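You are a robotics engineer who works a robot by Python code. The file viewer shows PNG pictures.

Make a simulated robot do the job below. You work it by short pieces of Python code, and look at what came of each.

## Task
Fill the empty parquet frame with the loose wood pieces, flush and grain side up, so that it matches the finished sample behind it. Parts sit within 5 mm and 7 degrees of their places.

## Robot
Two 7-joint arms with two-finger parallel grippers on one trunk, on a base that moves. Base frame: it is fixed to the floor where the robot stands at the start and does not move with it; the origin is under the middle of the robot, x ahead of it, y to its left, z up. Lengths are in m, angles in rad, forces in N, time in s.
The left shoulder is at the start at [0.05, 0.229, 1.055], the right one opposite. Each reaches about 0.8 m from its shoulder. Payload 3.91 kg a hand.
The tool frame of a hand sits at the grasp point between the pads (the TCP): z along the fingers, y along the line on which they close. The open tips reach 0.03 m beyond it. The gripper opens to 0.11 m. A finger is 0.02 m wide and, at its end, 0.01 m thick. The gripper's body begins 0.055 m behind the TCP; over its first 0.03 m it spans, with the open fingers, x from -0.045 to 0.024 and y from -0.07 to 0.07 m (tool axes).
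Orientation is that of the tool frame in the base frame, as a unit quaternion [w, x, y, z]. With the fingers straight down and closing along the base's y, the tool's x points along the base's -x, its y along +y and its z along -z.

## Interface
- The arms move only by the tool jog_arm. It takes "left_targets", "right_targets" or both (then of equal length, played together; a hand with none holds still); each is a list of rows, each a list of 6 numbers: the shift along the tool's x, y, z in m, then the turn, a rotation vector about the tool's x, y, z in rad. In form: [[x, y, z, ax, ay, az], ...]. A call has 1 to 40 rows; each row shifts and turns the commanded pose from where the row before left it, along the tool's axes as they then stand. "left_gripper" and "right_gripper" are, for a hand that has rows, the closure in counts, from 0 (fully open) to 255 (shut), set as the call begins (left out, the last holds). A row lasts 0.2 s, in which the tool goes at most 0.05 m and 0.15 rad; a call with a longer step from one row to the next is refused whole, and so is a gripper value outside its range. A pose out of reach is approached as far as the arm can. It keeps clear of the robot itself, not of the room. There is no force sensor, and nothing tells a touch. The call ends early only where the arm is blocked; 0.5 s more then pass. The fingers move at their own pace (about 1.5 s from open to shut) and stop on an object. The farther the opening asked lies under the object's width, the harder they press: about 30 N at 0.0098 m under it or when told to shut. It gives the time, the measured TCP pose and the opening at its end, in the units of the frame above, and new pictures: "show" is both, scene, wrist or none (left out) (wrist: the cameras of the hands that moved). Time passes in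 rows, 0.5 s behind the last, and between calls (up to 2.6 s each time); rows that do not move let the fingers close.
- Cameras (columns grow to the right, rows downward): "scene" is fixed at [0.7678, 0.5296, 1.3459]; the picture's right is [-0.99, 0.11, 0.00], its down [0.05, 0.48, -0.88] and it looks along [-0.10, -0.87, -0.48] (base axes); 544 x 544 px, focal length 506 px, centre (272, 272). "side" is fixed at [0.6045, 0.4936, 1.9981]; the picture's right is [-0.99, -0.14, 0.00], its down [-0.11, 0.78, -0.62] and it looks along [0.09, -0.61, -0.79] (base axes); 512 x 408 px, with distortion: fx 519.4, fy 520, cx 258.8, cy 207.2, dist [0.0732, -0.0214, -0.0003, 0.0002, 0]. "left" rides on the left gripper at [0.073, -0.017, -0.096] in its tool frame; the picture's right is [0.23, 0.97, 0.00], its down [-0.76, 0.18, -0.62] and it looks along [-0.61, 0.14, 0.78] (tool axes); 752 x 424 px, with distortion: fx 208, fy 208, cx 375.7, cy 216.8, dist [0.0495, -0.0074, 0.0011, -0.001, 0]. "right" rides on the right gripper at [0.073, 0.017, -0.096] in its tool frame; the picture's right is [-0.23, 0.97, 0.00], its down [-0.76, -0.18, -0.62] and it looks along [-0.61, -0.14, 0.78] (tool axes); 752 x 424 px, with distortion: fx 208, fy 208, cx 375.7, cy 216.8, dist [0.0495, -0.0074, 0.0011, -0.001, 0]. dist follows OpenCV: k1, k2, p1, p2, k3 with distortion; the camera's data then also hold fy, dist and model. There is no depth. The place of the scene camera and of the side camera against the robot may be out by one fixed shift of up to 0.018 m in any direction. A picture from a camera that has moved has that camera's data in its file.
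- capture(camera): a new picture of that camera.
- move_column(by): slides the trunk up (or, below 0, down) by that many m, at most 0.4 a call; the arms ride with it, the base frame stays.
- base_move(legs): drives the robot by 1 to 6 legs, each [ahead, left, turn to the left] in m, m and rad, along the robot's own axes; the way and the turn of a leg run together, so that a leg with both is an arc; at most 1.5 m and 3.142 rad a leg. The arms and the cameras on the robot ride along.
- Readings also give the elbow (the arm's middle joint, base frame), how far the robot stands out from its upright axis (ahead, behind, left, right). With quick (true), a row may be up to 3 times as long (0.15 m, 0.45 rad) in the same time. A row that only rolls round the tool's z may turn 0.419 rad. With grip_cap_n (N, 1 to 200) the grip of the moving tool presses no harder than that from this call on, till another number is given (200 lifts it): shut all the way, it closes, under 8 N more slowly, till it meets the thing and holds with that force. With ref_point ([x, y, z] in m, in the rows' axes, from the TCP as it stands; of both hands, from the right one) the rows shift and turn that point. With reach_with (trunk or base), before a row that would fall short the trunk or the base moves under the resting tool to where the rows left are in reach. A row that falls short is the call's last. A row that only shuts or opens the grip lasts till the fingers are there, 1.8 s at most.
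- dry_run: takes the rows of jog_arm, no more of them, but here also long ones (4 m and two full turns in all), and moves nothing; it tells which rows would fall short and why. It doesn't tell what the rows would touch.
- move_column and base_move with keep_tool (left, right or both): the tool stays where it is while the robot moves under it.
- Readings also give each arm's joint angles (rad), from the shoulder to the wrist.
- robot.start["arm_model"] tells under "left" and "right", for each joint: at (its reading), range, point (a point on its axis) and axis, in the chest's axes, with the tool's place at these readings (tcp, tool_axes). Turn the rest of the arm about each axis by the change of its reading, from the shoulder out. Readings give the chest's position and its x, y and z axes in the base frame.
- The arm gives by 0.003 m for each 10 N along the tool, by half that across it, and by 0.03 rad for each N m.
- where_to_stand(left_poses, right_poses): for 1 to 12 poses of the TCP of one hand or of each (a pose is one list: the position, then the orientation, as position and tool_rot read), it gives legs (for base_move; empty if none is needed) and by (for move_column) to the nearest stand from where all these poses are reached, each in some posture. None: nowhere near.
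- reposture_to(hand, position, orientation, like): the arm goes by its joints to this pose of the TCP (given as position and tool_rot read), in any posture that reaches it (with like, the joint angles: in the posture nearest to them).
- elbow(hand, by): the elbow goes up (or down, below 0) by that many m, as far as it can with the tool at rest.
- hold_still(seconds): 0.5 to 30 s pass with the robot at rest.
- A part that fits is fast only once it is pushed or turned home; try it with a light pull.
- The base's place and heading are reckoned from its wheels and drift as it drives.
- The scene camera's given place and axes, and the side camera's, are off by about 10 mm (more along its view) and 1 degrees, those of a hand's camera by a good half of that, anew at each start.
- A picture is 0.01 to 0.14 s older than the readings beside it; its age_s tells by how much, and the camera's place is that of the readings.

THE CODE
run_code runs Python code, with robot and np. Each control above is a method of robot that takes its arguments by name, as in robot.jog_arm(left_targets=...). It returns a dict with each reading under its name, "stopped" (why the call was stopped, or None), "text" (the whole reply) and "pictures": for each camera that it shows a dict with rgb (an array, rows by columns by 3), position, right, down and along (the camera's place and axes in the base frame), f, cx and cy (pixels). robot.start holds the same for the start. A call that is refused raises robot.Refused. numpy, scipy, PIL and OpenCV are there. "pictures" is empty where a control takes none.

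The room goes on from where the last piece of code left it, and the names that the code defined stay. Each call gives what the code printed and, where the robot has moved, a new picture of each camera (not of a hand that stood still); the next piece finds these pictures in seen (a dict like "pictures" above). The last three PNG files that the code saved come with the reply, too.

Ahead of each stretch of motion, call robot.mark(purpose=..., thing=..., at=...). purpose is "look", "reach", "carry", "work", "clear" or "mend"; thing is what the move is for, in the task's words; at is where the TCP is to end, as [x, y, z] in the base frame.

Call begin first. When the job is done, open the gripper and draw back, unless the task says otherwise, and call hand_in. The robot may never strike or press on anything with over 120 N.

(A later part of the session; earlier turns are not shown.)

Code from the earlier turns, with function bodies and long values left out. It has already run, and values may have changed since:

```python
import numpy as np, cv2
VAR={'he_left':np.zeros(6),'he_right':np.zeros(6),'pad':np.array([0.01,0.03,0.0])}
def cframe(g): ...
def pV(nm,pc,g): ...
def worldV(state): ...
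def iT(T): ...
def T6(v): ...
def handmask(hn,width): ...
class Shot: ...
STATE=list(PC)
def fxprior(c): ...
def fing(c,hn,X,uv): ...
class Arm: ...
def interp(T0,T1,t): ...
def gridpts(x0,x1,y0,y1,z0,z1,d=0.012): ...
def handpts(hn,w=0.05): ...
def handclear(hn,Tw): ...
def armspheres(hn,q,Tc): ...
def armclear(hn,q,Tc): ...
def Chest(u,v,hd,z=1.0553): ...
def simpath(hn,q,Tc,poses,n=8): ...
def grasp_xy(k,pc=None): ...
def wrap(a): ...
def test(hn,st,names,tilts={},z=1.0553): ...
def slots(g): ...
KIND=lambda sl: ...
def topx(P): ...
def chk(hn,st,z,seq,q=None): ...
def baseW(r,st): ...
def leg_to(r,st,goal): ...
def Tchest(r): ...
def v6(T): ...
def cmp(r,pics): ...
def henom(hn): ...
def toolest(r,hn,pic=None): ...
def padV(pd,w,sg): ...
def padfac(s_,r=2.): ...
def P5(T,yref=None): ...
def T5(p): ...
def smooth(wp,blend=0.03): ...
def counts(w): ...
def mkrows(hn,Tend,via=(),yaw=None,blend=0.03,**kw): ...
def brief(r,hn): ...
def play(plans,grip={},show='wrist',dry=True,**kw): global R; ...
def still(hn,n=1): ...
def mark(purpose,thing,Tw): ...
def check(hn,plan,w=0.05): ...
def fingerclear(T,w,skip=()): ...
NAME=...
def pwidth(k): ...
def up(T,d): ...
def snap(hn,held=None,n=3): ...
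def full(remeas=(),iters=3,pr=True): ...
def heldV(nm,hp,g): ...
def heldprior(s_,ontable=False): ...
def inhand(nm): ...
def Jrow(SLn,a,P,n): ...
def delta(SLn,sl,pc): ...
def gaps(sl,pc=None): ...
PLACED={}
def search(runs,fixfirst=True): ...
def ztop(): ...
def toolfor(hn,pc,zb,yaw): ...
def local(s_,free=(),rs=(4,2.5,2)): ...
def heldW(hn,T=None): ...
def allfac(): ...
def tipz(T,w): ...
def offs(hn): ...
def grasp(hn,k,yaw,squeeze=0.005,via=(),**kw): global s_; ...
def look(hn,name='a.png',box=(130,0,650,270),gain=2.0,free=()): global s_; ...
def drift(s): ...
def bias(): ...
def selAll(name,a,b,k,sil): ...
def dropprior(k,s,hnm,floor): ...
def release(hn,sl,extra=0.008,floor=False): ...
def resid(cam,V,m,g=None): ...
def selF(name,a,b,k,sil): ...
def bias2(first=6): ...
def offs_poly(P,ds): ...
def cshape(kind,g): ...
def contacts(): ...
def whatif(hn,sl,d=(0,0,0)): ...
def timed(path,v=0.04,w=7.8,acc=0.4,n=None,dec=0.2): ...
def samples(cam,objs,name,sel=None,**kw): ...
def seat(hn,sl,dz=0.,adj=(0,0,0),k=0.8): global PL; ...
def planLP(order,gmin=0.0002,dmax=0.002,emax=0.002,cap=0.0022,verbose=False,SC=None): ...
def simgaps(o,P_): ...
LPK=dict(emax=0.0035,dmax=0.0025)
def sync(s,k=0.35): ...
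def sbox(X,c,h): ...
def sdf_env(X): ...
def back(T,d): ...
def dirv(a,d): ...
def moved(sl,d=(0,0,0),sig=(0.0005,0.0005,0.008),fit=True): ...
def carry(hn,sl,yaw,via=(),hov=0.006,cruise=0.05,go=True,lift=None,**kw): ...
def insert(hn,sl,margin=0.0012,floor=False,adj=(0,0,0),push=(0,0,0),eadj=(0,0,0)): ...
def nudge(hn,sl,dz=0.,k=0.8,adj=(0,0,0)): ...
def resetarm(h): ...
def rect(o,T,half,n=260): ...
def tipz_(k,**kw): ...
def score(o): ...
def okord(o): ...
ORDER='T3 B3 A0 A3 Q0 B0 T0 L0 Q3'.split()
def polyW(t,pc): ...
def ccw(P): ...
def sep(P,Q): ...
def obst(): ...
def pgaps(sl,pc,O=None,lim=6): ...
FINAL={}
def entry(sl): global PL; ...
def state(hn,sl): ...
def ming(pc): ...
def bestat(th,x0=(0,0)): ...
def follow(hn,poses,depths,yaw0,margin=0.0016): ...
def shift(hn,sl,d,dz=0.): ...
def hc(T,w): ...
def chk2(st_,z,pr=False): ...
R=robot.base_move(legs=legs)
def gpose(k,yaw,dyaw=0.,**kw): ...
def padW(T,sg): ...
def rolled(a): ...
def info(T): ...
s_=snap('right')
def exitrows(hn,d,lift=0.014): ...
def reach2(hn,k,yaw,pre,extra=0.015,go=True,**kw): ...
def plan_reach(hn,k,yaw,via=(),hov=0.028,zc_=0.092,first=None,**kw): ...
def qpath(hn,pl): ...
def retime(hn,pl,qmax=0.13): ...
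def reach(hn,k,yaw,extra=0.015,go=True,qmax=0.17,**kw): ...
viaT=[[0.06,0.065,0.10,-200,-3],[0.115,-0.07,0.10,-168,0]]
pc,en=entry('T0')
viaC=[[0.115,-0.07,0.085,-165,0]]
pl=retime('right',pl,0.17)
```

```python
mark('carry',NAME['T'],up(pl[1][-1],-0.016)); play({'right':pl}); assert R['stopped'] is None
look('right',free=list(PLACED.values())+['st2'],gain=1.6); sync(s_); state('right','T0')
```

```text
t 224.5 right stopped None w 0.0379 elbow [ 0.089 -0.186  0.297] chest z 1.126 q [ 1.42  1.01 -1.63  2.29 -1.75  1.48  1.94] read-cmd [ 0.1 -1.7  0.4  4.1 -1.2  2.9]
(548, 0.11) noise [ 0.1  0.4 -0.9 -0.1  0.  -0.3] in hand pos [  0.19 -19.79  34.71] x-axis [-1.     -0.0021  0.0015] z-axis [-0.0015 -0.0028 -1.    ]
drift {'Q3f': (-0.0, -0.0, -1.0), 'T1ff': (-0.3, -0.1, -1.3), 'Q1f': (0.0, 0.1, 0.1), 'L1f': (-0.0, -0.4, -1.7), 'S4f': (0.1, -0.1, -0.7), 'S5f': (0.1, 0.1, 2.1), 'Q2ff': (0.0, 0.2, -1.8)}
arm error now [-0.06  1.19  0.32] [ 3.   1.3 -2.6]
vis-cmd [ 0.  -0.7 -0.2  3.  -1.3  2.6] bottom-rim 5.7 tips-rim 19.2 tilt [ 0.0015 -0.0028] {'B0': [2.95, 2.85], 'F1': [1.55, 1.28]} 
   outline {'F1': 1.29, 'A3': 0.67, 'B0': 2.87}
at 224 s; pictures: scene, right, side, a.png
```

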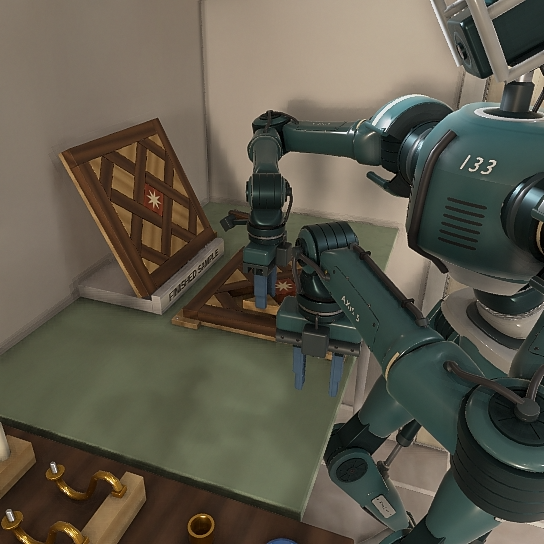

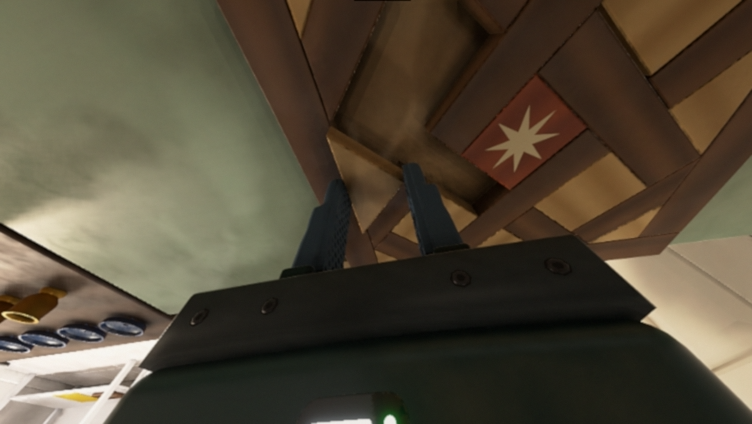

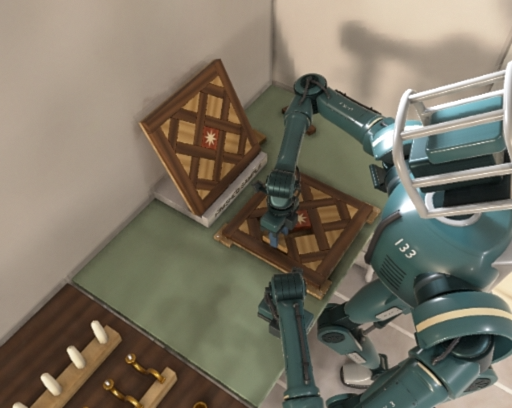

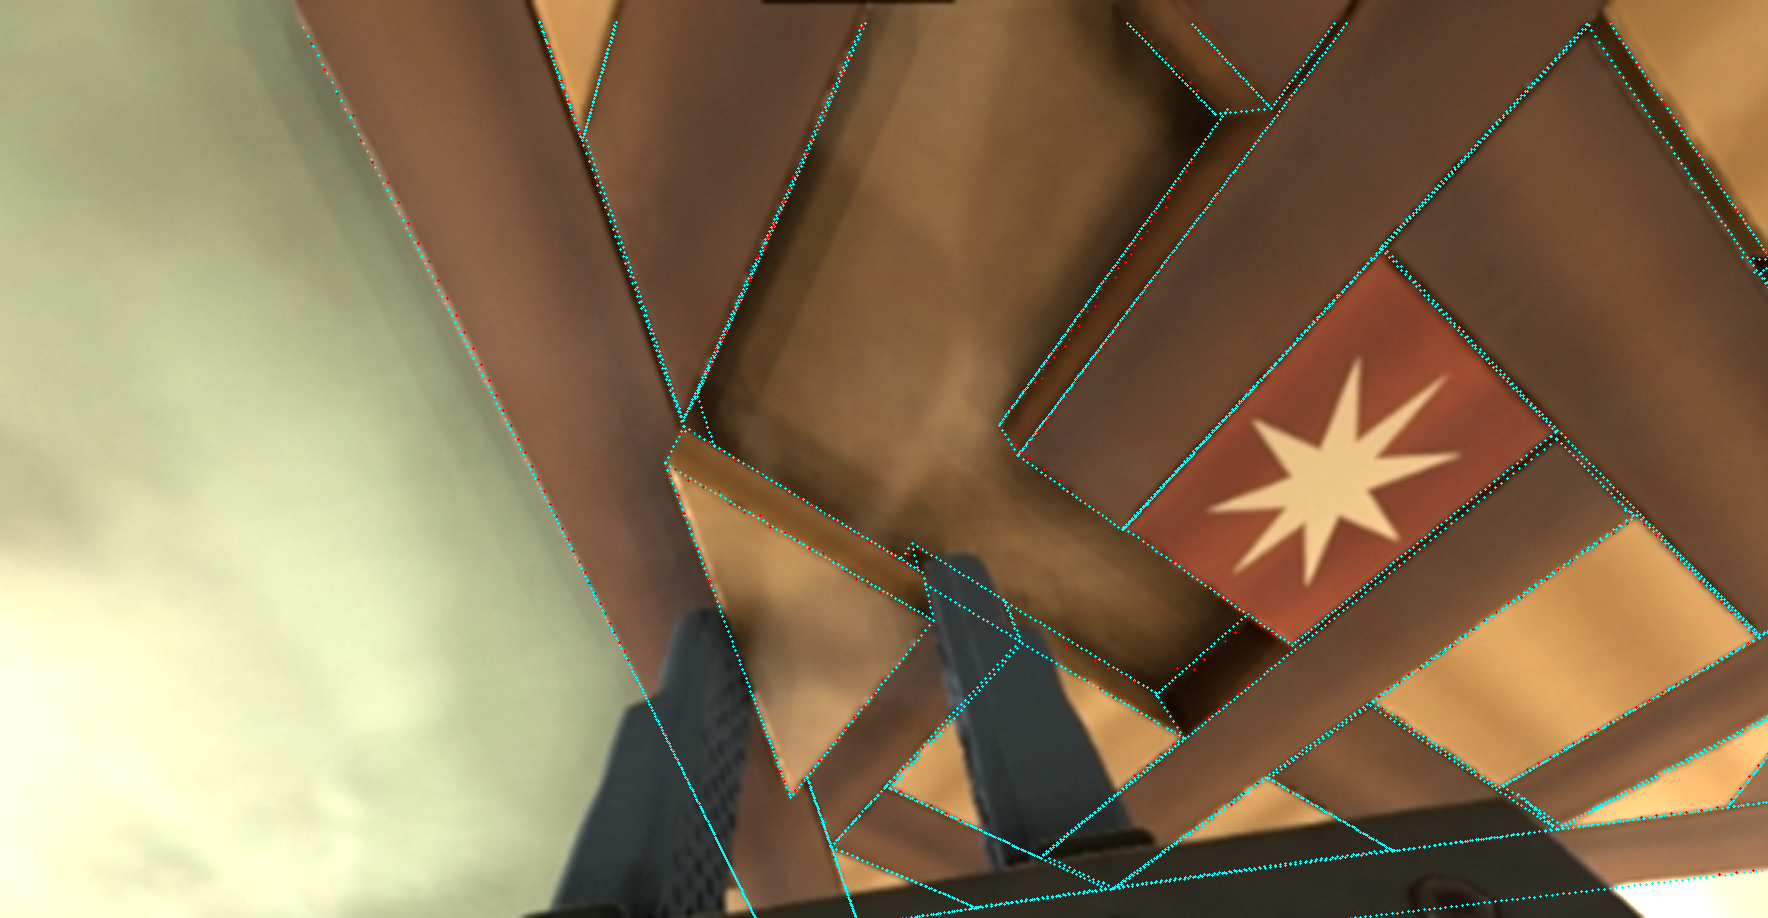

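```python
insert('right','T0',margin=0.0013,adj=(-0.0005,-0.0006,0),eadj=(0,-0.0003,0)); assert R['stopped'] is None
look('right',free=[]); state('right','T0'); whatif('right','T0')
```

```text
clear {'T0': 2.2, 'L0': 1.1, 'Q3': 1.4}
entry offset [ 3.3 -2.6] {'F1': 2.8, 'A3': 1.68, 'B0': 1.68}
now {'B0': [2.46, 2.21], 'F1': [2.24, 2.17]} 
entry {'B0': [1.72, 1.43], 'F1': [3.1, 3.1]} 
final {'B0': [0.66, 0.37], 'F1': [0.8, 0.8]} drop 0.0079
t 225.7 right stopped None w 0.0379 elbow [ 0.092 -0.183  0.291] chest z 1.126 q [ 1.38  0.99 -1.65  2.28 -1.81  1.45  1.95] read-cmd [-0.1 -0.2 -0.   1.9 -1.6  3.4]
(509, 0.11) noise [ 0.1 -0.3  0.1  1.   1.6 -0.7] in hand pos [  0.27 -19.79  34.64] x-axis [-1.     -0.0027  0.0015] z-axis [-0.0015 -0.0034 -1.    ]
drift {'Q3f': (-0.0, -0.2, -0.3), 'L4f': (0.3, 0.3, -0.9), 'T1ff': (-0.2, 0.1, 1.1), 'Q1f': (-0.1, 0.1, -0.7), 'L1f': (0.2, -0.6, -5.0), 'S5f': (0.1, 0.1, 4.2), 'Q2ff': (-0.1, 0.1, -0.7)}
vis-cmd [ 0.  -0.2 -0.1  2.7 -0.8  2.9] bottom-rim -12.2 tips-rim 1.3 tilt [ 0.0008 -0.0022] {'B0': [0.88, 0.79], 'F1': [0.63, 0.35]} 
   outline {'F1': 0.36, 'A3': 2.76, 'B0': 0.8}
offset [-0.7 -0.1 -3.5] clear {'L0': 1.1, 'Q3': 1.4}
at 226 s; pictures: scene, right, side, a.png
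```

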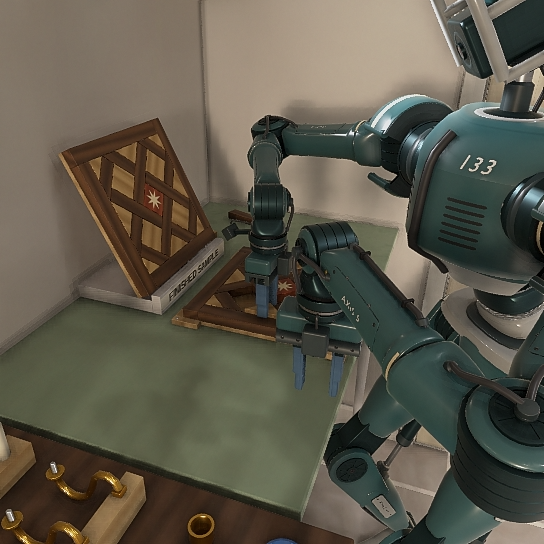

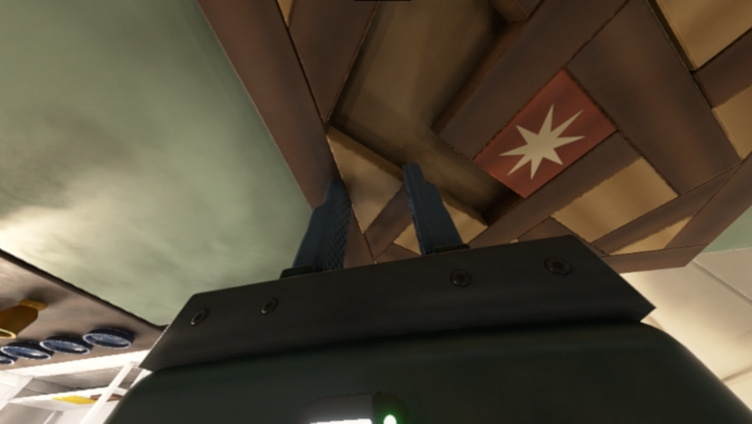

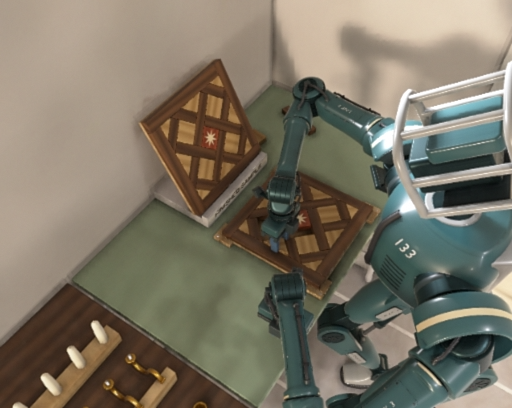

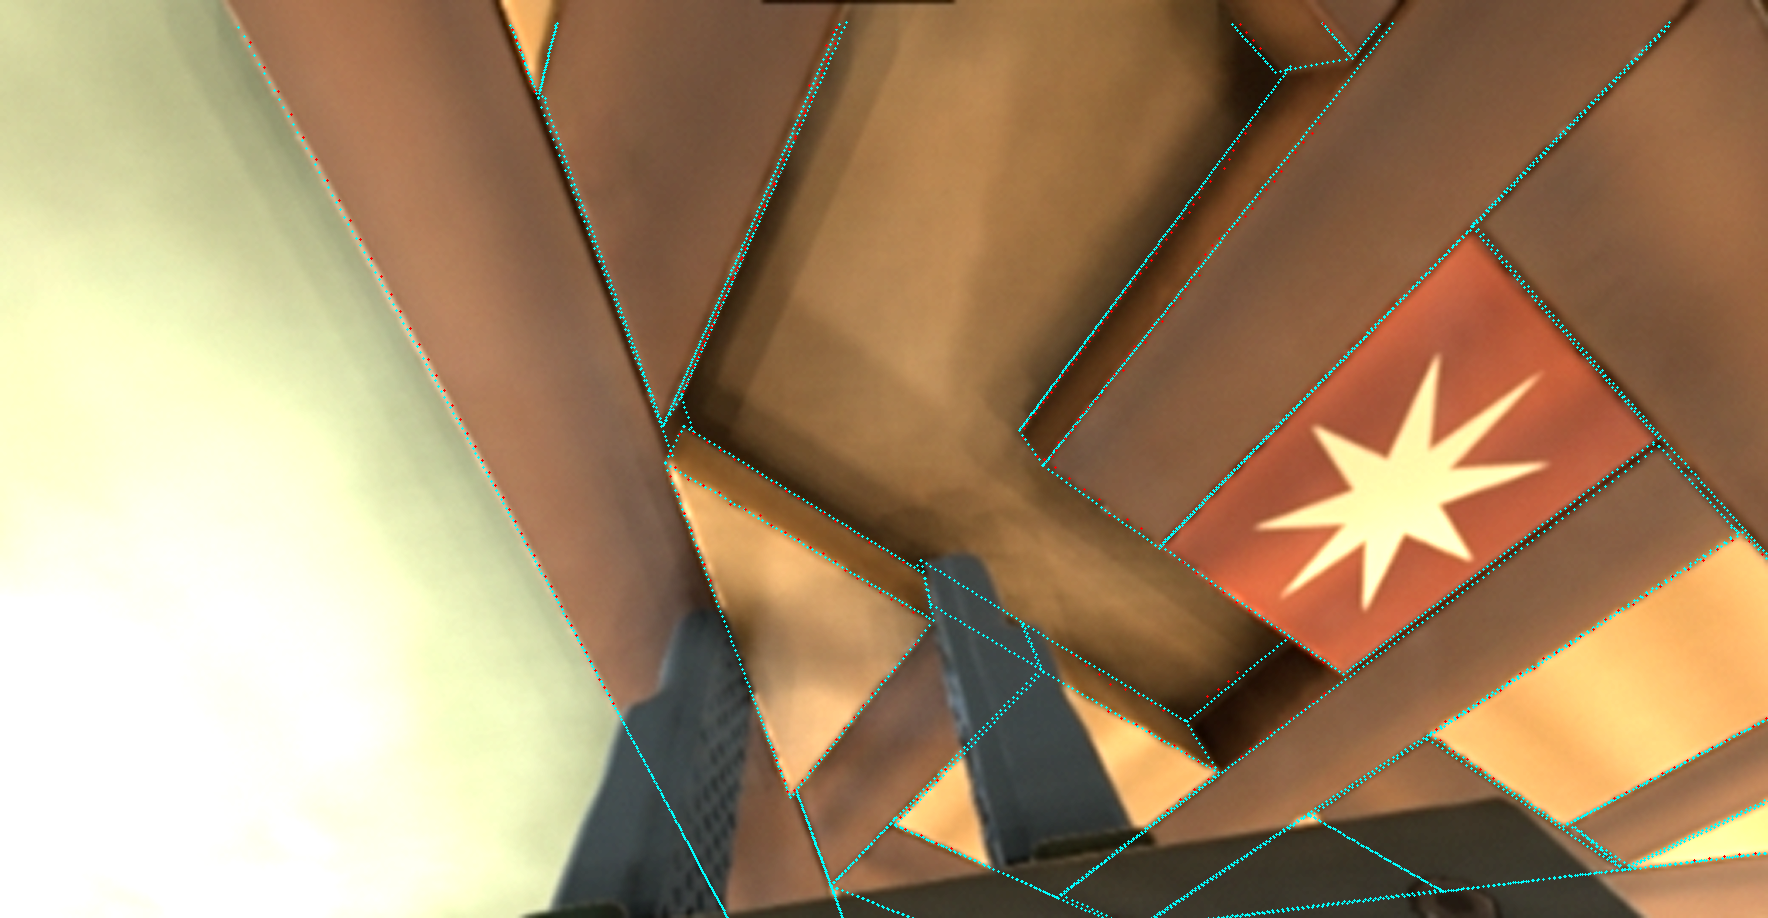

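```python
sync(s_); release('right','T0',0.008); planLP(ORDER,**LPK); print(pgaps('T0',VAR[PLACED['T0']]))
```

```text
arm error now [-0.04  0.51  0.08] [ 2.3  0.7 -2.5]
t 226.2 right stopped None w 0.0465 elbow [ 0.089 -0.184  0.289] chest z 1.126 q [ 1.38  1.   -1.65  2.29 -1.81  1.45  1.95] read-cmd [-0.3  0.1  0.1  1.9 -2.1  3.4]
(494, 0.13) noise [ 0.3 -0.3  0.1  1.2  1.6 -0.3] 
drift {'Q3f': (-0.0, -0.2, 0.3), 'L4f': (0.3, 0.3, -0.8), 'T1ff': (-0.2, 0.1, 0.6), 'Q1f': (-0.0, 0.1, -0.0), 'L1f': (-0.0, -0.4, -3.9), 'S5f': (0.1, 0.1, 3.7), 'Q2ff': (-0.1, 0.1, -0.3), 'T3f': (0.0, 0.0, -0.4)}
moved [ 0.5  0.7 -1.7] {'B0': [1.66, 1.67], 'F1': [-0.0, -0.42]}
arm error now [-0.01  0.09 -0.06] [ 2.5  1.  -2.8]
clear {'L0': 1.1, 'Q3': 1.4}
{'F1': -0.41, 'A3': 2.38, 'B0': 1.66}
at 226 s; pictures: scene, right, side, b.png
```

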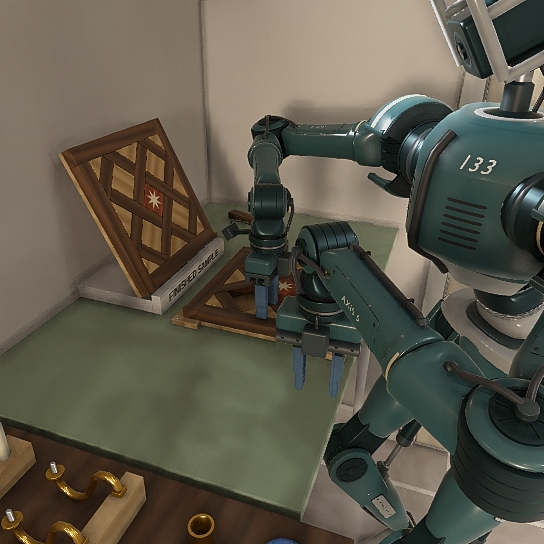

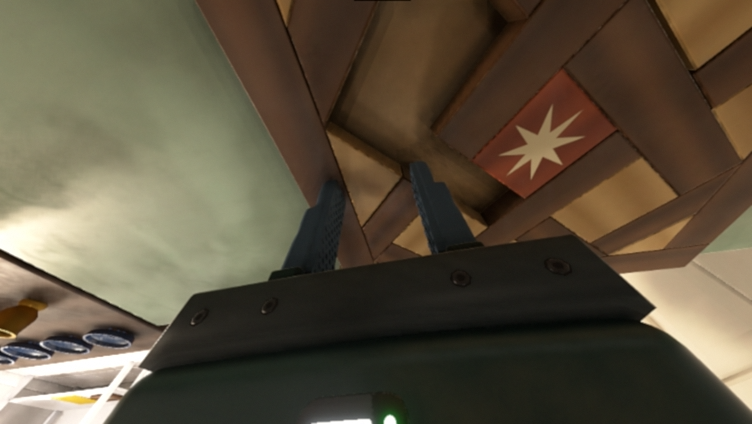

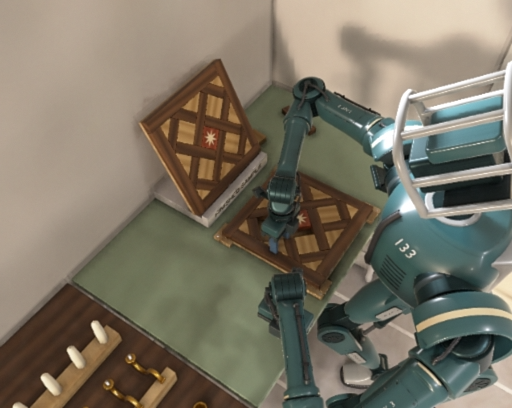

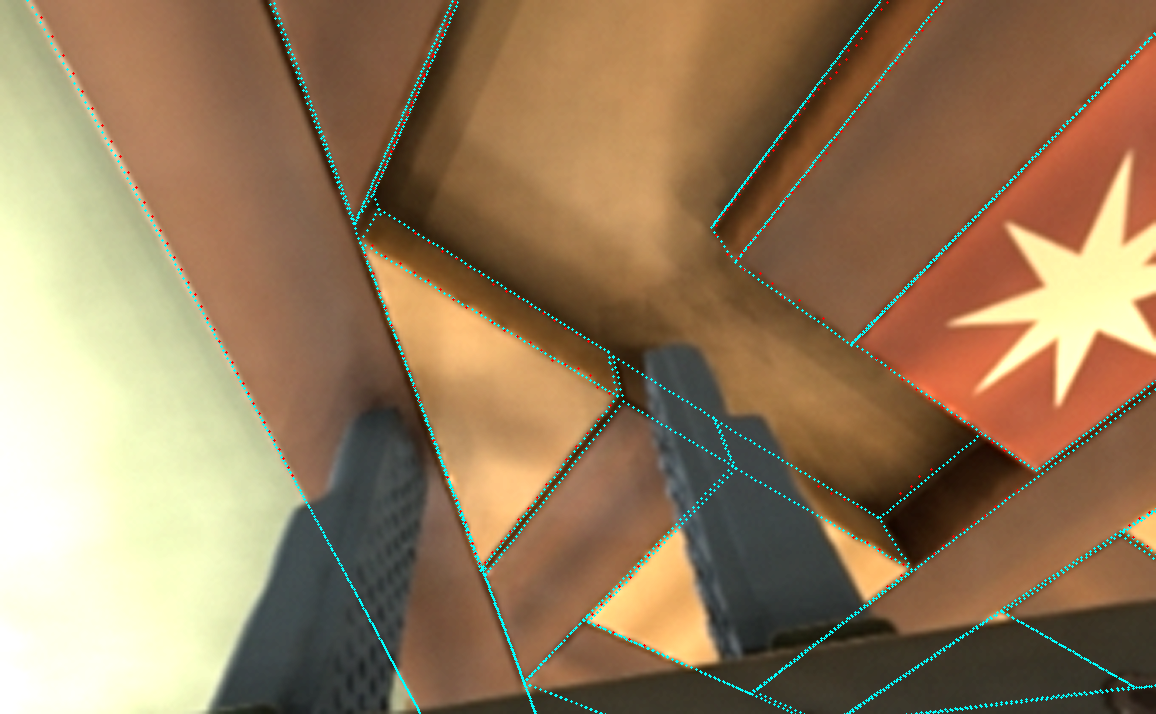

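```python
viaL=[[0.06,0.03,0.10,-183,0],[0.125,-0.08,0.10,-188,0]]
pl=reach('right','L3',-198,via=viaL,go=False,depth=0.0065)
print(np.array([P5(T,-180) for T in pl[1]]).round(3))
print(qpath('right',pl).round(2))
print(robot.dry_run(right_targets=pl[0])['text'][:400])
```

```text
retime 17 -> 17 max dq 0.13 j4 max 2.31 j7 0.44 1.95
check right 17 rows; err 0.000 q [ 1.45  1.85 -1.71  1.33 -1.48  1.33  0.44] elbow [-0.073 -0.375  0.331] arm [0.132 0.045 0.114 0.192 0.177] hand [0.093 0.067 0.045 0.046]
fingers {'L3': 0.0075}
[[  -0.001    0.101    0.073 -179.927    0.101]
 [   0.006    0.093    0.091 -180.297    0.089]
 [   0.029    0.066    0.096 -181.43     0.051]
 [   0.055    0.034    0.099 -182.814    0.011]
 [   0.078   -0.       0.1   -184.385   -0.   ]
 [   0.099   -0.036    0.1   -186.014   -0.   ]
 [   0.12    -0.072    0.1   -187.635   -0.   ]
 [   0.135   -0.111    0.099 -189.155   -0.   ]
 [   0.149   -0.15     0.098 -190.626   -0.   ]
 [   0.162   -0.19     0.097 -192.096   -0.   ]
 [   0.175   -0.229    0.096 -193.566   -0.   ]
 [   0.188   -0.269    0.095 -195.037   -0.   ]
 [   0.201   -0.306    0.094 -196.419   -0.   ]
 [   0.211   -0.335    0.093 -197.507   -0.   ]
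 [   0.218   -0.356    0.089 -198.286   -0.   ]
 [   0.219   -0.361    0.078 -198.485   -0.   ]
 [   0.219   -0.361    0.072 -198.485   -0.   ]]
[[ 1.38  1.   -1.65  2.29 -1.81  1.45  1.95]
 [ 1.41  1.   -1.64  2.3  -1.77  1.48  1.95]
 [ 1.44  1.04 -1.61  2.31 -1.72  1.5   1.92]
 [ 1.46  1.16 -1.6   2.31 -1.7   1.5   1.82]
 [ 1.46  1.3  -1.6   2.28 -1.68  1.49  1.68]
 [ 1.46  1.42 -1.59  2.26 -1.66  1.48  1.56]
 [ 1.46  1.53 -1.59  2.21 -1.65  1.47  1.43]
 [ 1.46  1.63 -1.6   2.15 -1.64  1.45  1.3 ]
 [ 1.46  1.71 -1.6   2.09 -1.63  1.44  1.18]
 [ 1.46  1.79 -1.6   2.02 -1.61  1.43  1.06]
 [ 1.46  1.84 -1.61  1.93 -1.59  1.42  0.95]
 [ 1.45  1.88 -1.62  1.83 -1.58  1.41  0.83]
 [ 1.46  1.9  -1.63  1.71 -1.56  1.4   0.71]
 [ 1.46  1.89 -1.63  1.58 -1.53  1.4   0.61]
 [ 1.46  1.88 -1.64  1.46 -1.52  1.4   0.52]
 [ 1.46  1.86 -1.66  1.37 -1.5   1.39  0.46]
 [ 1.46  1.85 -1.69  1.33 -1.48  1.35  0.44]
 [ 1.45  1.85 -1.71  1.33 -1.48  1.33  0.44]]
every row is in reach
at 226 s; pictures: scene, side
```

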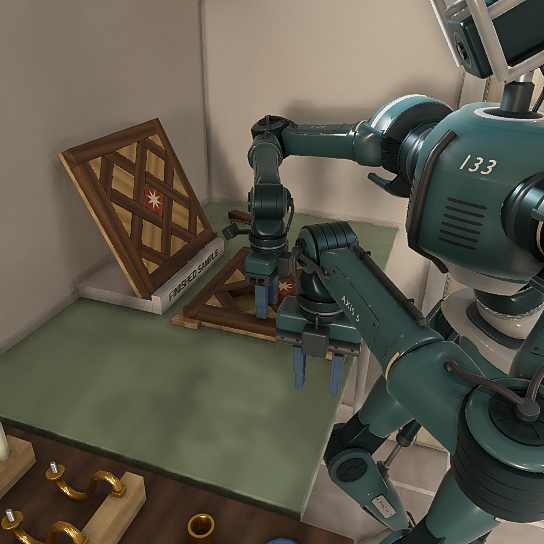

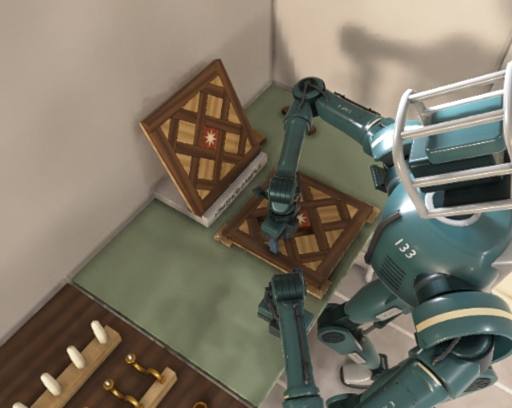

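```python
reach('right','L3',-198,via=viaL,depth=0.0065); look('right',free=['L3','Q4','st2']); print(VAR['L3'],VAR['Q4'])
```

```text
retime 17 -> 17 max dq 0.13 j4 max 2.31 j7 0.44 1.95
check right 17 rows; err 0.000 q [ 1.45  1.85 -1.71  1.33 -1.48  1.33  0.44] elbow [-0.073 -0.375  0.331] arm [0.132 0.045 0.114 0.192 0.177] hand [0.093 0.067 0.045 0.046]
fingers {'L3': 0.0075}
t 230.1 right stopped None w 0.0438 elbow [-0.073 -0.376  0.333] chest z 1.1277 q [ 1.43  1.84 -1.7   1.33 -1.46  1.32  0.44] read-cmd [-0.4 -2.1  1.5  4.1 -1.6 -2.7]
(215, 0.26) noise [ 0.8  0.1 -0.6  1.4  0.2 -2.5] 
[ 0.21935334 -0.36140758 -0.32272457] [ 0.2921635  -0.20812859 -0.15328323]
at 230 s; pictures: scene, right, side, a.png
```

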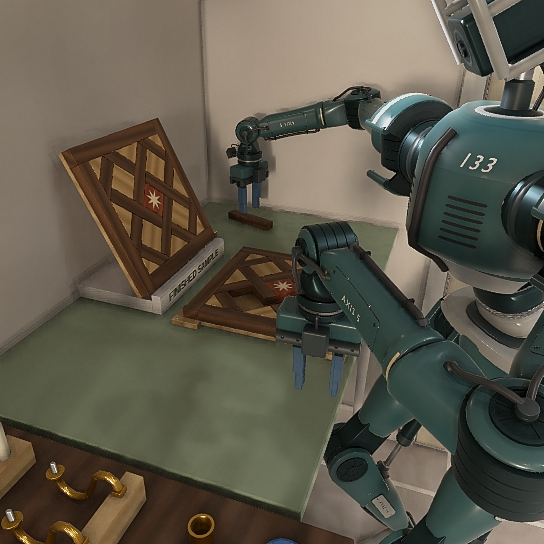

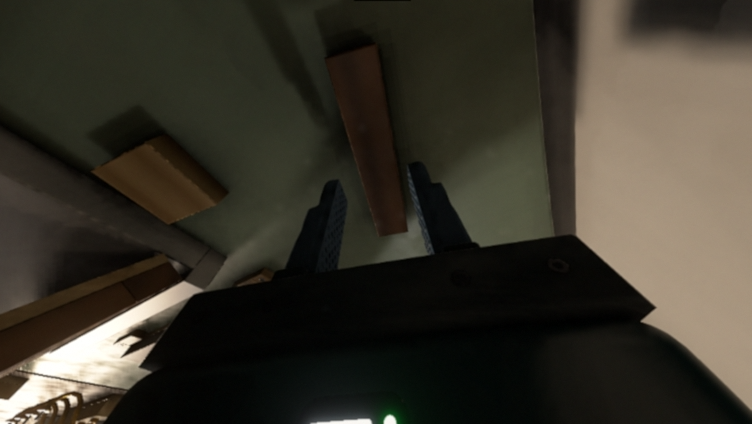

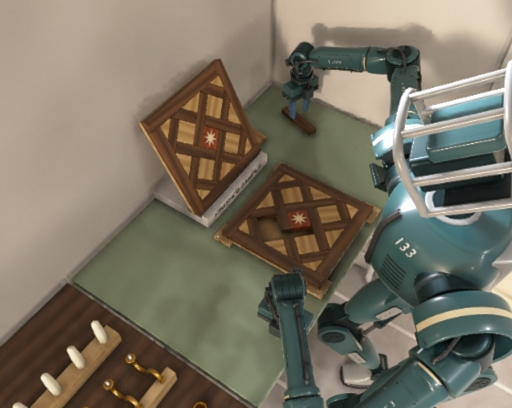

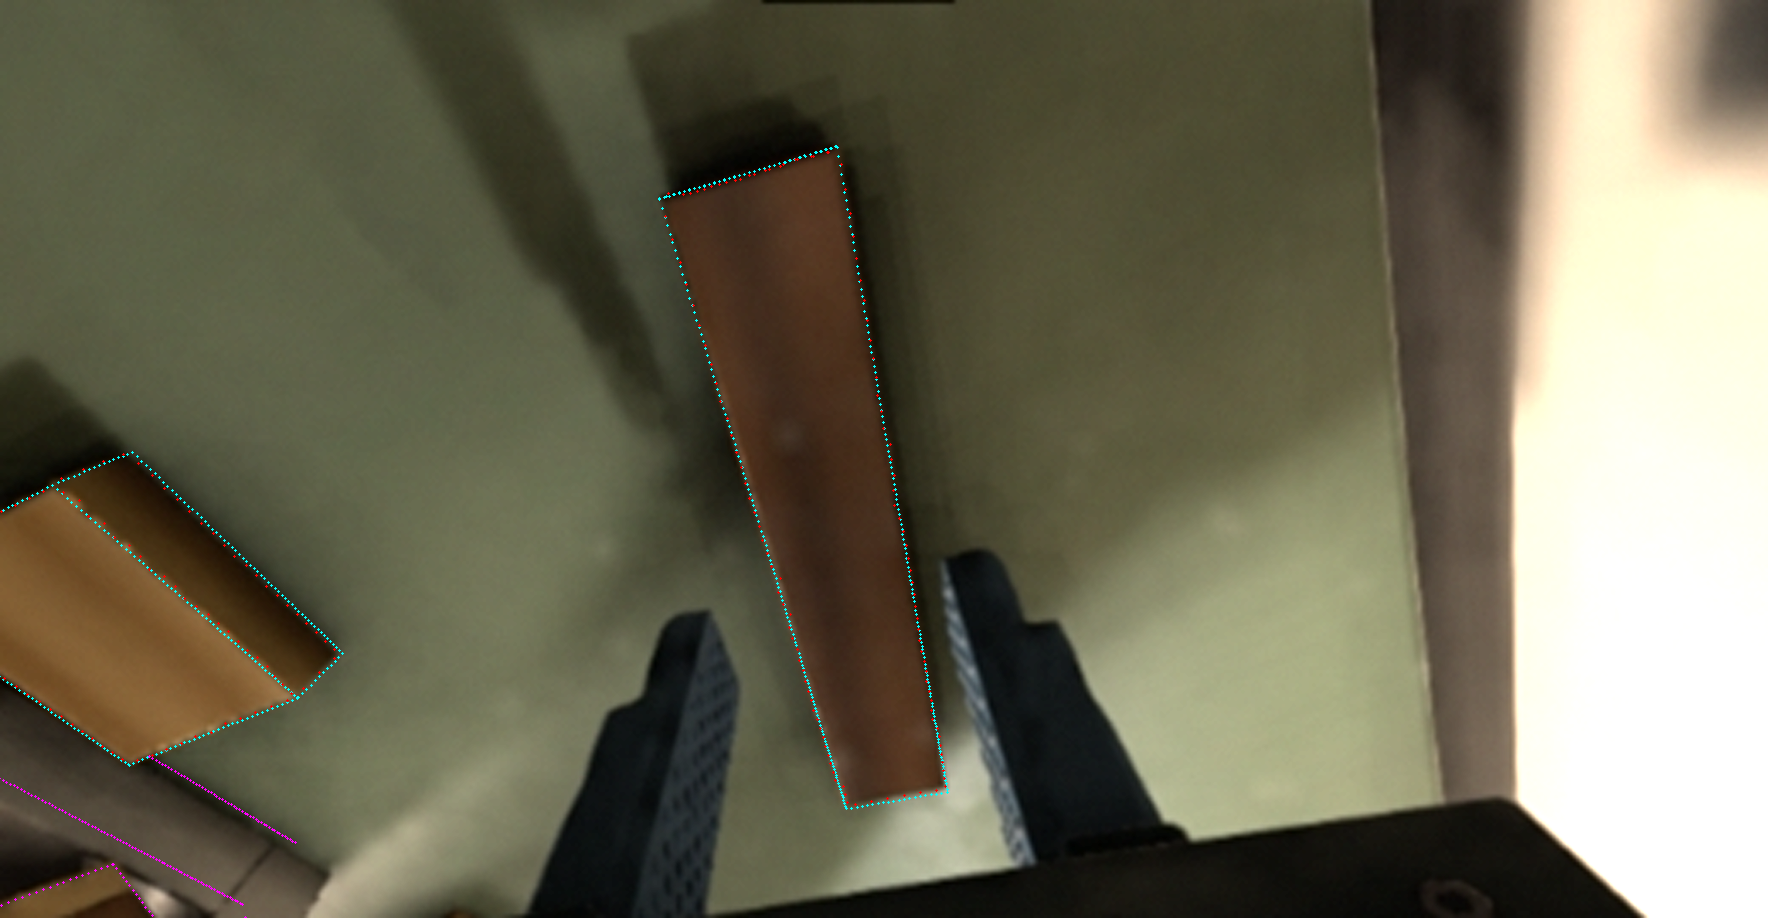

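```python
grasp('right','L3',-198,squeeze=0.006,depth=0.0065)
viaC=[[0.155,-0.2,0.09,-180,0],[0.11,-0.07,0.092,-158,0]]
pl=carry('right','L0',-135,via=viaC,go=False,acc=0.3,hov=0.0045)
pl=retime('right',pl,0.17); print(np.array([P5(T,-160) for T in pl[1]]).round(3))
print(qpath('right',pl).round(2))
print(robot.dry_run(right_targets=pl[0])['text'][:400])
```

```text
arm error now [ 0.22  1.34 -0.25] [4.5 0.  3.1]
fingers {'L3': 0.0073}
t 231.1 right stopped None w 0.0438 elbow [-0.063 -0.371  0.334] chest z 1.1277 q [ 1.4   1.82 -1.78  1.31 -1.42  1.22  0.42] read-cmd [-1.1  0.3 -0.1  1.8 -2.4 -2. ]
t 231.6 right stopped None w 0.0287 elbow [-0.063 -0.371  0.334] chest z 1.1277 q [ 1.4   1.82 -1.78  1.31 -1.42  1.22  0.42] read-cmd [-1.1  0.1  0.1  1.4 -2.4 -3. ]
(210, 0.14) in hand pos [ 1.19  0.1  34.11] x-axis [ 1.      0.0006 -0.0023] z-axis [-0.0023 -0.0017 -1.    ] width 0.0291
arm error now [-0.71  0.81  0.38] [2.5 1.2 2.2]
clear {'L0': 1.1, 'Q3': 1.4}
entry offset [ 0.1 -0.8] {'F1': 1.03, 'L1': 1.14, 'X': 1.34, 'L3': 1.0, 'A3': 2.0, 'Q0': 1.95, 'B0': 1.77, 'T0': 1.24}
entry {'B0': [1.89, 1.77], 'Q0': [2.08, 1.95], 'T0': [1.23, 1.46], 'L1': [1.14, 1.17], 'L3': [1.0, 1.0], 'X': [1.34, 1.44], 'F1': [1.03], 'A3': [2.21, 1.99]}
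check right 17 rows; err 0.000 q [ 1.37  1.16 -1.61  2.4  -1.78  1.48  1.11] elbow [ 0.075 -0.23   0.299] arm [0.132 0.044 0.119 0.187 0.161] hand [0.093 0.067 0.045 0.054]
piece passes {'_lip': 0.002}
retime 17 -> 17 max dq 0.15 j4 max 2.41 j7 0.42 1.11
[[   0.219   -0.361    0.056 -198.486   -0.001]
 [   0.219   -0.36     0.08  -198.385   -0.001]
 [   0.208   -0.333    0.093 -195.262   -0.001]
 [   0.193   -0.296    0.092 -191.019   -0.   ]
 [   0.178   -0.259    0.092 -186.775   -0.   ]
 [   0.164   -0.222    0.091 -182.532   -0.   ]
 [   0.15    -0.185    0.09  -177.408   -0.   ]
 [   0.137   -0.147    0.091 -171.056   -0.   ]
 [   0.124   -0.109    0.091 -164.684   -0.   ]
 [   0.109   -0.073    0.092 -158.396    0.004]
 [   0.085   -0.041    0.093 -152.843    0.03 ]
 [   0.059   -0.011    0.095 -147.493    0.061]
 [   0.035    0.018    0.096 -142.465    0.09 ]
 [   0.016    0.04     0.097 -138.506    0.113]
 [   0.002    0.056    0.095 -135.661    0.129]
 [  -0.001    0.06     0.083 -135.032    0.133]
 [  -0.001    0.06     0.078 -135.032    0.133]]
[[ 1.4   1.82 -1.78  1.31 -1.42  1.22  0.42]
 [ 1.4   1.83 -1.74  1.32 -1.44  1.26  0.43]
 [ 1.42  1.85 -1.67  1.34 -1.47  1.34  0.44]
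 [ 1.42  1.89 -1.62  1.48 -1.5   1.38  0.49]
 [ 1.41  1.91 -1.62  1.63 -1.53  1.37  0.55]
 [ 1.41  1.91 -1.61  1.76 -1.55  1.37  0.61]
 [ 1.41  1.89 -1.61  1.88 -1.58  1.37  0.68]
 [ 1.4   1.86 -1.6   1.98 -1.6   1.38  0.72]
 [ 1.4   1.8  -1.59  2.07 -1.63  1.39  0.75]
 [ 1.4   1.73 -1.58  2.13 -1.64  1.4   0.79]
 [ 1.41  1.64 -1.58  2.19 -1.66  1.42  0.82]
 [ 1.41  1.56 -1.58  2.26 -1.68  1.44  0.88]
 [ 1.41  1.47 -1.57  2.33 -1.69  1.46  0.94]
 [ 1.41  1.36 -1.57  2.38 -1.71  1.49  1.01]
 [ 1.41  1.26 -1.57  2.4  -1.71  1.5   1.06]
 [ 1.41  1.18 -1.58  2.41 -1.73  1.51  1.1 ]
 [ 1.38  1.16 -1.6   2.4  -1.77  1.49  1.11]
 [ 1.37  1.16 -1.61  2.4  -1.78  1.48  1.11]]
every row is in reach
at 232 s; pictures: scene, right, side, b.png
```

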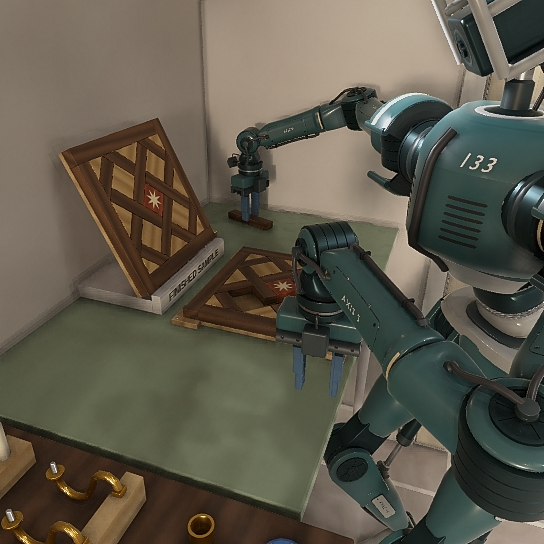

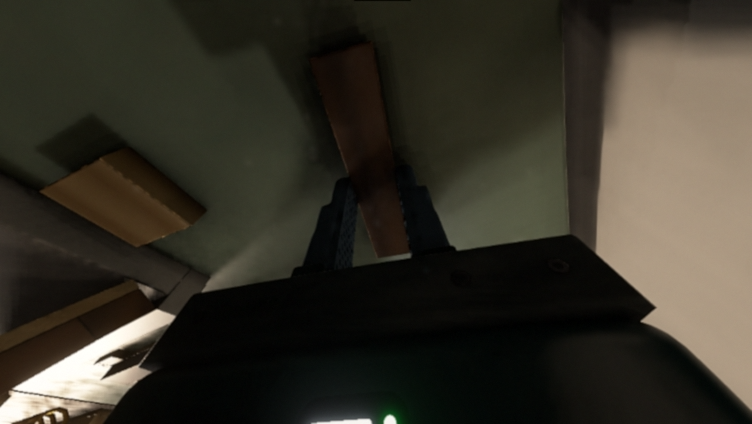

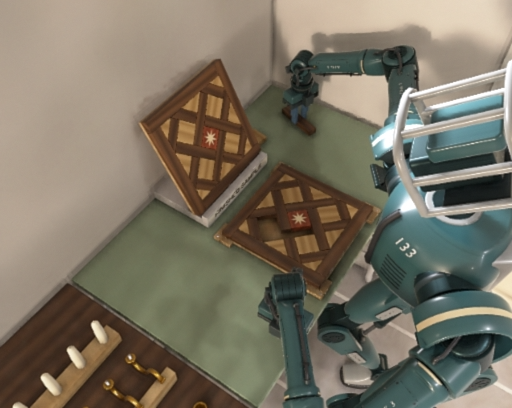

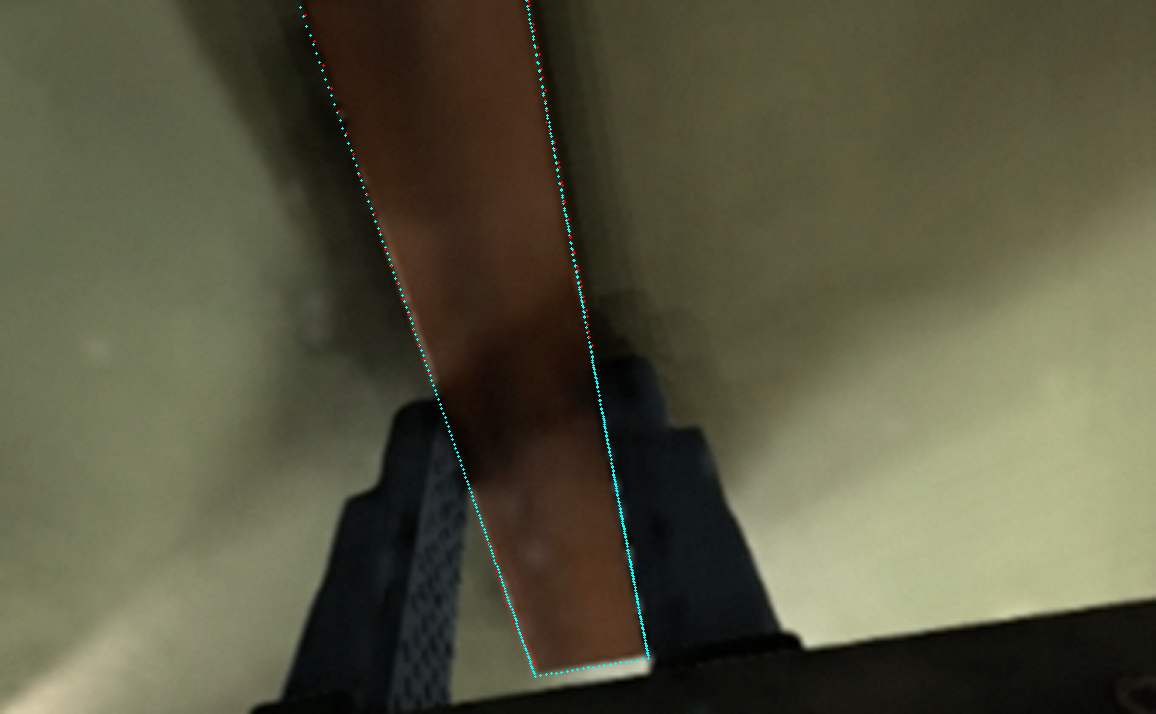

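```python
print(worldV(STATE)['_lip'].round(3))
viaC=[[0.125,-0.205,0.10,-174,0],[0.105,-0.07,0.10,-150,0],[0.05,0.04,0.098,-138,0]]
pl=carry('right','L0',-135,via=viaC,go=False,acc=0.26,hov=0.0045)
pl=retime('right',pl,0.13); print(np.c_[np.array([P5(T,-160) for T in pl[1]]).round(3),qpath('right',pl)[1:,[1,3,6]].round(2)])
print(robot.dry_run(right_targets=pl[0])['text'][:400])
```

```text
[[ 0.203 -0.154  0.045]
 [ 0.22  -0.154  0.045]
 [ 0.22   0.154  0.045]
 [ 0.203  0.154  0.045]
 [ 0.203 -0.154  0.   ]
 [ 0.22  -0.154  0.   ]
 [ 0.22   0.154  0.   ]
 [ 0.203  0.154  0.   ]]
clear {'L0': 1.1, 'Q3': 1.4}
entry offset [ 0.1 -0.8] {'F1': 1.03, 'L1': 1.14, 'X': 1.34, 'L3': 1.0, 'A3': 2.0, 'Q0': 1.95, 'B0': 1.77, 'T0': 1.24}
entry {'B0': [1.89, 1.77], 'Q0': [2.08, 1.95], 'T0': [1.23, 1.46], 'L1': [1.14, 1.17], 'L3': [1.0, 1.0], 'X': [1.34, 1.44], 'F1': [1.03], 'A3': [2.21, 1.99]}
check right 18 rows; err 0.000 q [ 1.36  1.16 -1.6   2.4  -1.79  1.49  1.1 ] elbow [ 0.074 -0.23   0.298] arm [0.132 0.037 0.144 0.203 0.159] hand [0.093 0.067 0.068 0.08 ]
piece passes {'_lip': 0.012}
retime 18 -> 19 max dq 0.17 j4 max 2.40 j7 0.42 1.10
[[   0.219   -0.361    0.054 -198.486   -0.001    1.83     1.32     0.43 ]
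 [   0.219   -0.361    0.074 -198.468   -0.001    1.85     1.33     0.44 ]
 [   0.211   -0.348    0.092 -196.361   -0.001    1.88     1.42     0.46 ]
 [   0.197   -0.325    0.095 -192.776   -0.001    1.92     1.55     0.49 ]
 [   0.181   -0.299    0.096 -188.72    -0.       1.95     1.67     0.52 ]
 [   0.165   -0.271    0.098 -184.322   -0.       1.97     1.8      0.55 ]
 [   0.146   -0.24     0.099 -179.545   -0.       1.98     1.93     0.58 ]
 [   0.129   -0.208    0.1   -174.282   -0.       1.97     2.04     0.62 ]
 [   0.12    -0.171    0.1   -167.913    0.       1.91     2.12     0.65 ]
 [   0.114   -0.133    0.1   -161.208    0.       1.82     2.16     0.66 ]
 [   0.108   -0.095    0.1   -154.589    0.       1.72     2.2      0.68 ]
 [   0.099   -0.059    0.1   -148.883    0.       1.61     2.23     0.72 ]
 [   0.082   -0.024    0.099 -145.022    0.       1.51     2.26     0.79 ]
 [   0.065    0.009    0.099 -141.328    0.001    1.39     2.29     0.87 ]
 [   0.045    0.038    0.098 -138.072    0.018    1.28     2.31     0.95 ]
 [   0.021    0.051    0.098 -136.31     0.076    1.22     2.36     1.03 ]
 [   0.002    0.058    0.095 -135.248    0.123    1.17     2.4      1.09 ]
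 [  -0.001    0.06     0.083 -135.032    0.133    1.16     2.4      1.1  ]
 [  -0.001    0.06     0.078 -135.032    0.133    1.16     2.4      1.1  ]]
every row is in reach
at 232 s; pictures: scene, side
```

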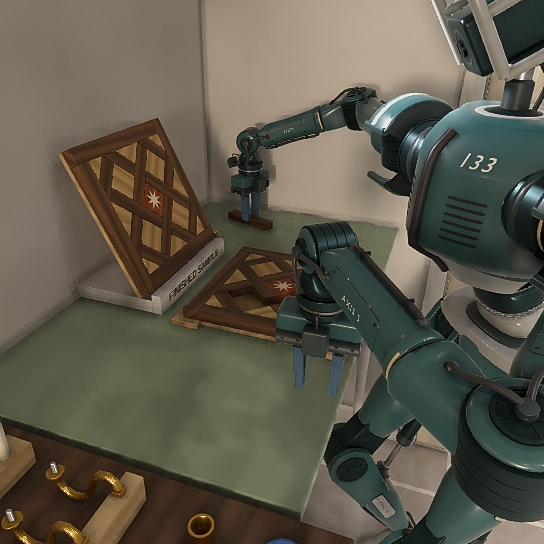

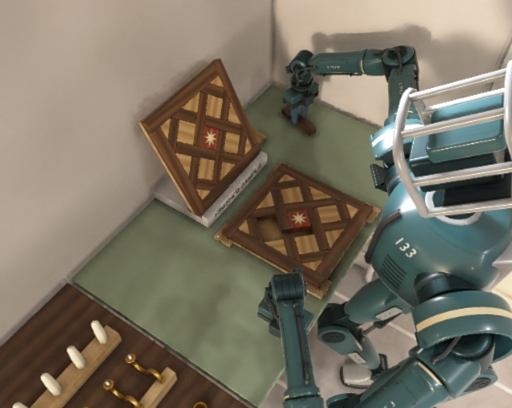

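```python
mark('carry',NAME['L'],up(pl[1][-1],-0.016)); play({'right':pl}); assert R['stopped'] is None
look('right',free=list(PLACED.values())+['st2'],gain=1.6); sync(s_); state('right','L0')
```

```text
t 235.7 right stopped None w 0.0283 elbow [ 0.075 -0.229  0.298] chest z 1.1279 q [ 1.37  1.16 -1.61  2.4  -1.78  1.48  1.11] read-cmd [-0.5  1.1  0.5 -0.5 -0.   3.1]
(647, 0.14) noise [ 0.5 -0.6 -0.3  0.9 -2.5  0.5] in hand pos [ 1.32  0.05 34.21] x-axis [ 1.      0.0006 -0.0016] z-axis [-0.0016 -0.0007 -1.    ]
drift {'Q1f': (0.2, -0.1, 1.6), 'L1f': (-0.1, -0.1, 0.4), 'T2ff': (0.0, 0.0, 0.7), 'S4f': (0.1, -0.1, -0.6), 'S5f': (-0.1, -0.1, 3.6), 'Q2ff': (0.1, 0.1, -3.8), 'T3f': (0.1, -0.1, 0.3)}
arm error now [-0.19  0.03  0.4 ] [-0.8  1.5 -3.4]
vis-cmd [-0.  -0.1 -0.3  0.5 -1.6  3.4] bottom-rim 4.8 tips-rim 18.1 tilt [0.0031 0.0005] {'B0': [1.94, 1.93], 'Q0': [2.14, 1.81], 'T0': [1.52, 1.49], 'L1': [1.2, 1.12], 'L3': [0.94, 0.85], 'X': [1.48, 1.37], 'F1': [1.24], 'A3': [2.09, 2.0]} 
   outline {'F1': 1.24, 'L1': 1.12, 'X': 1.37, 'L3': 0.86, 'A3': 2.0, 'Q0': 1.82, 'B0': 1.93, 'T0': 1.49}
at 236 s; pictures: scene, right, side, a.png
```

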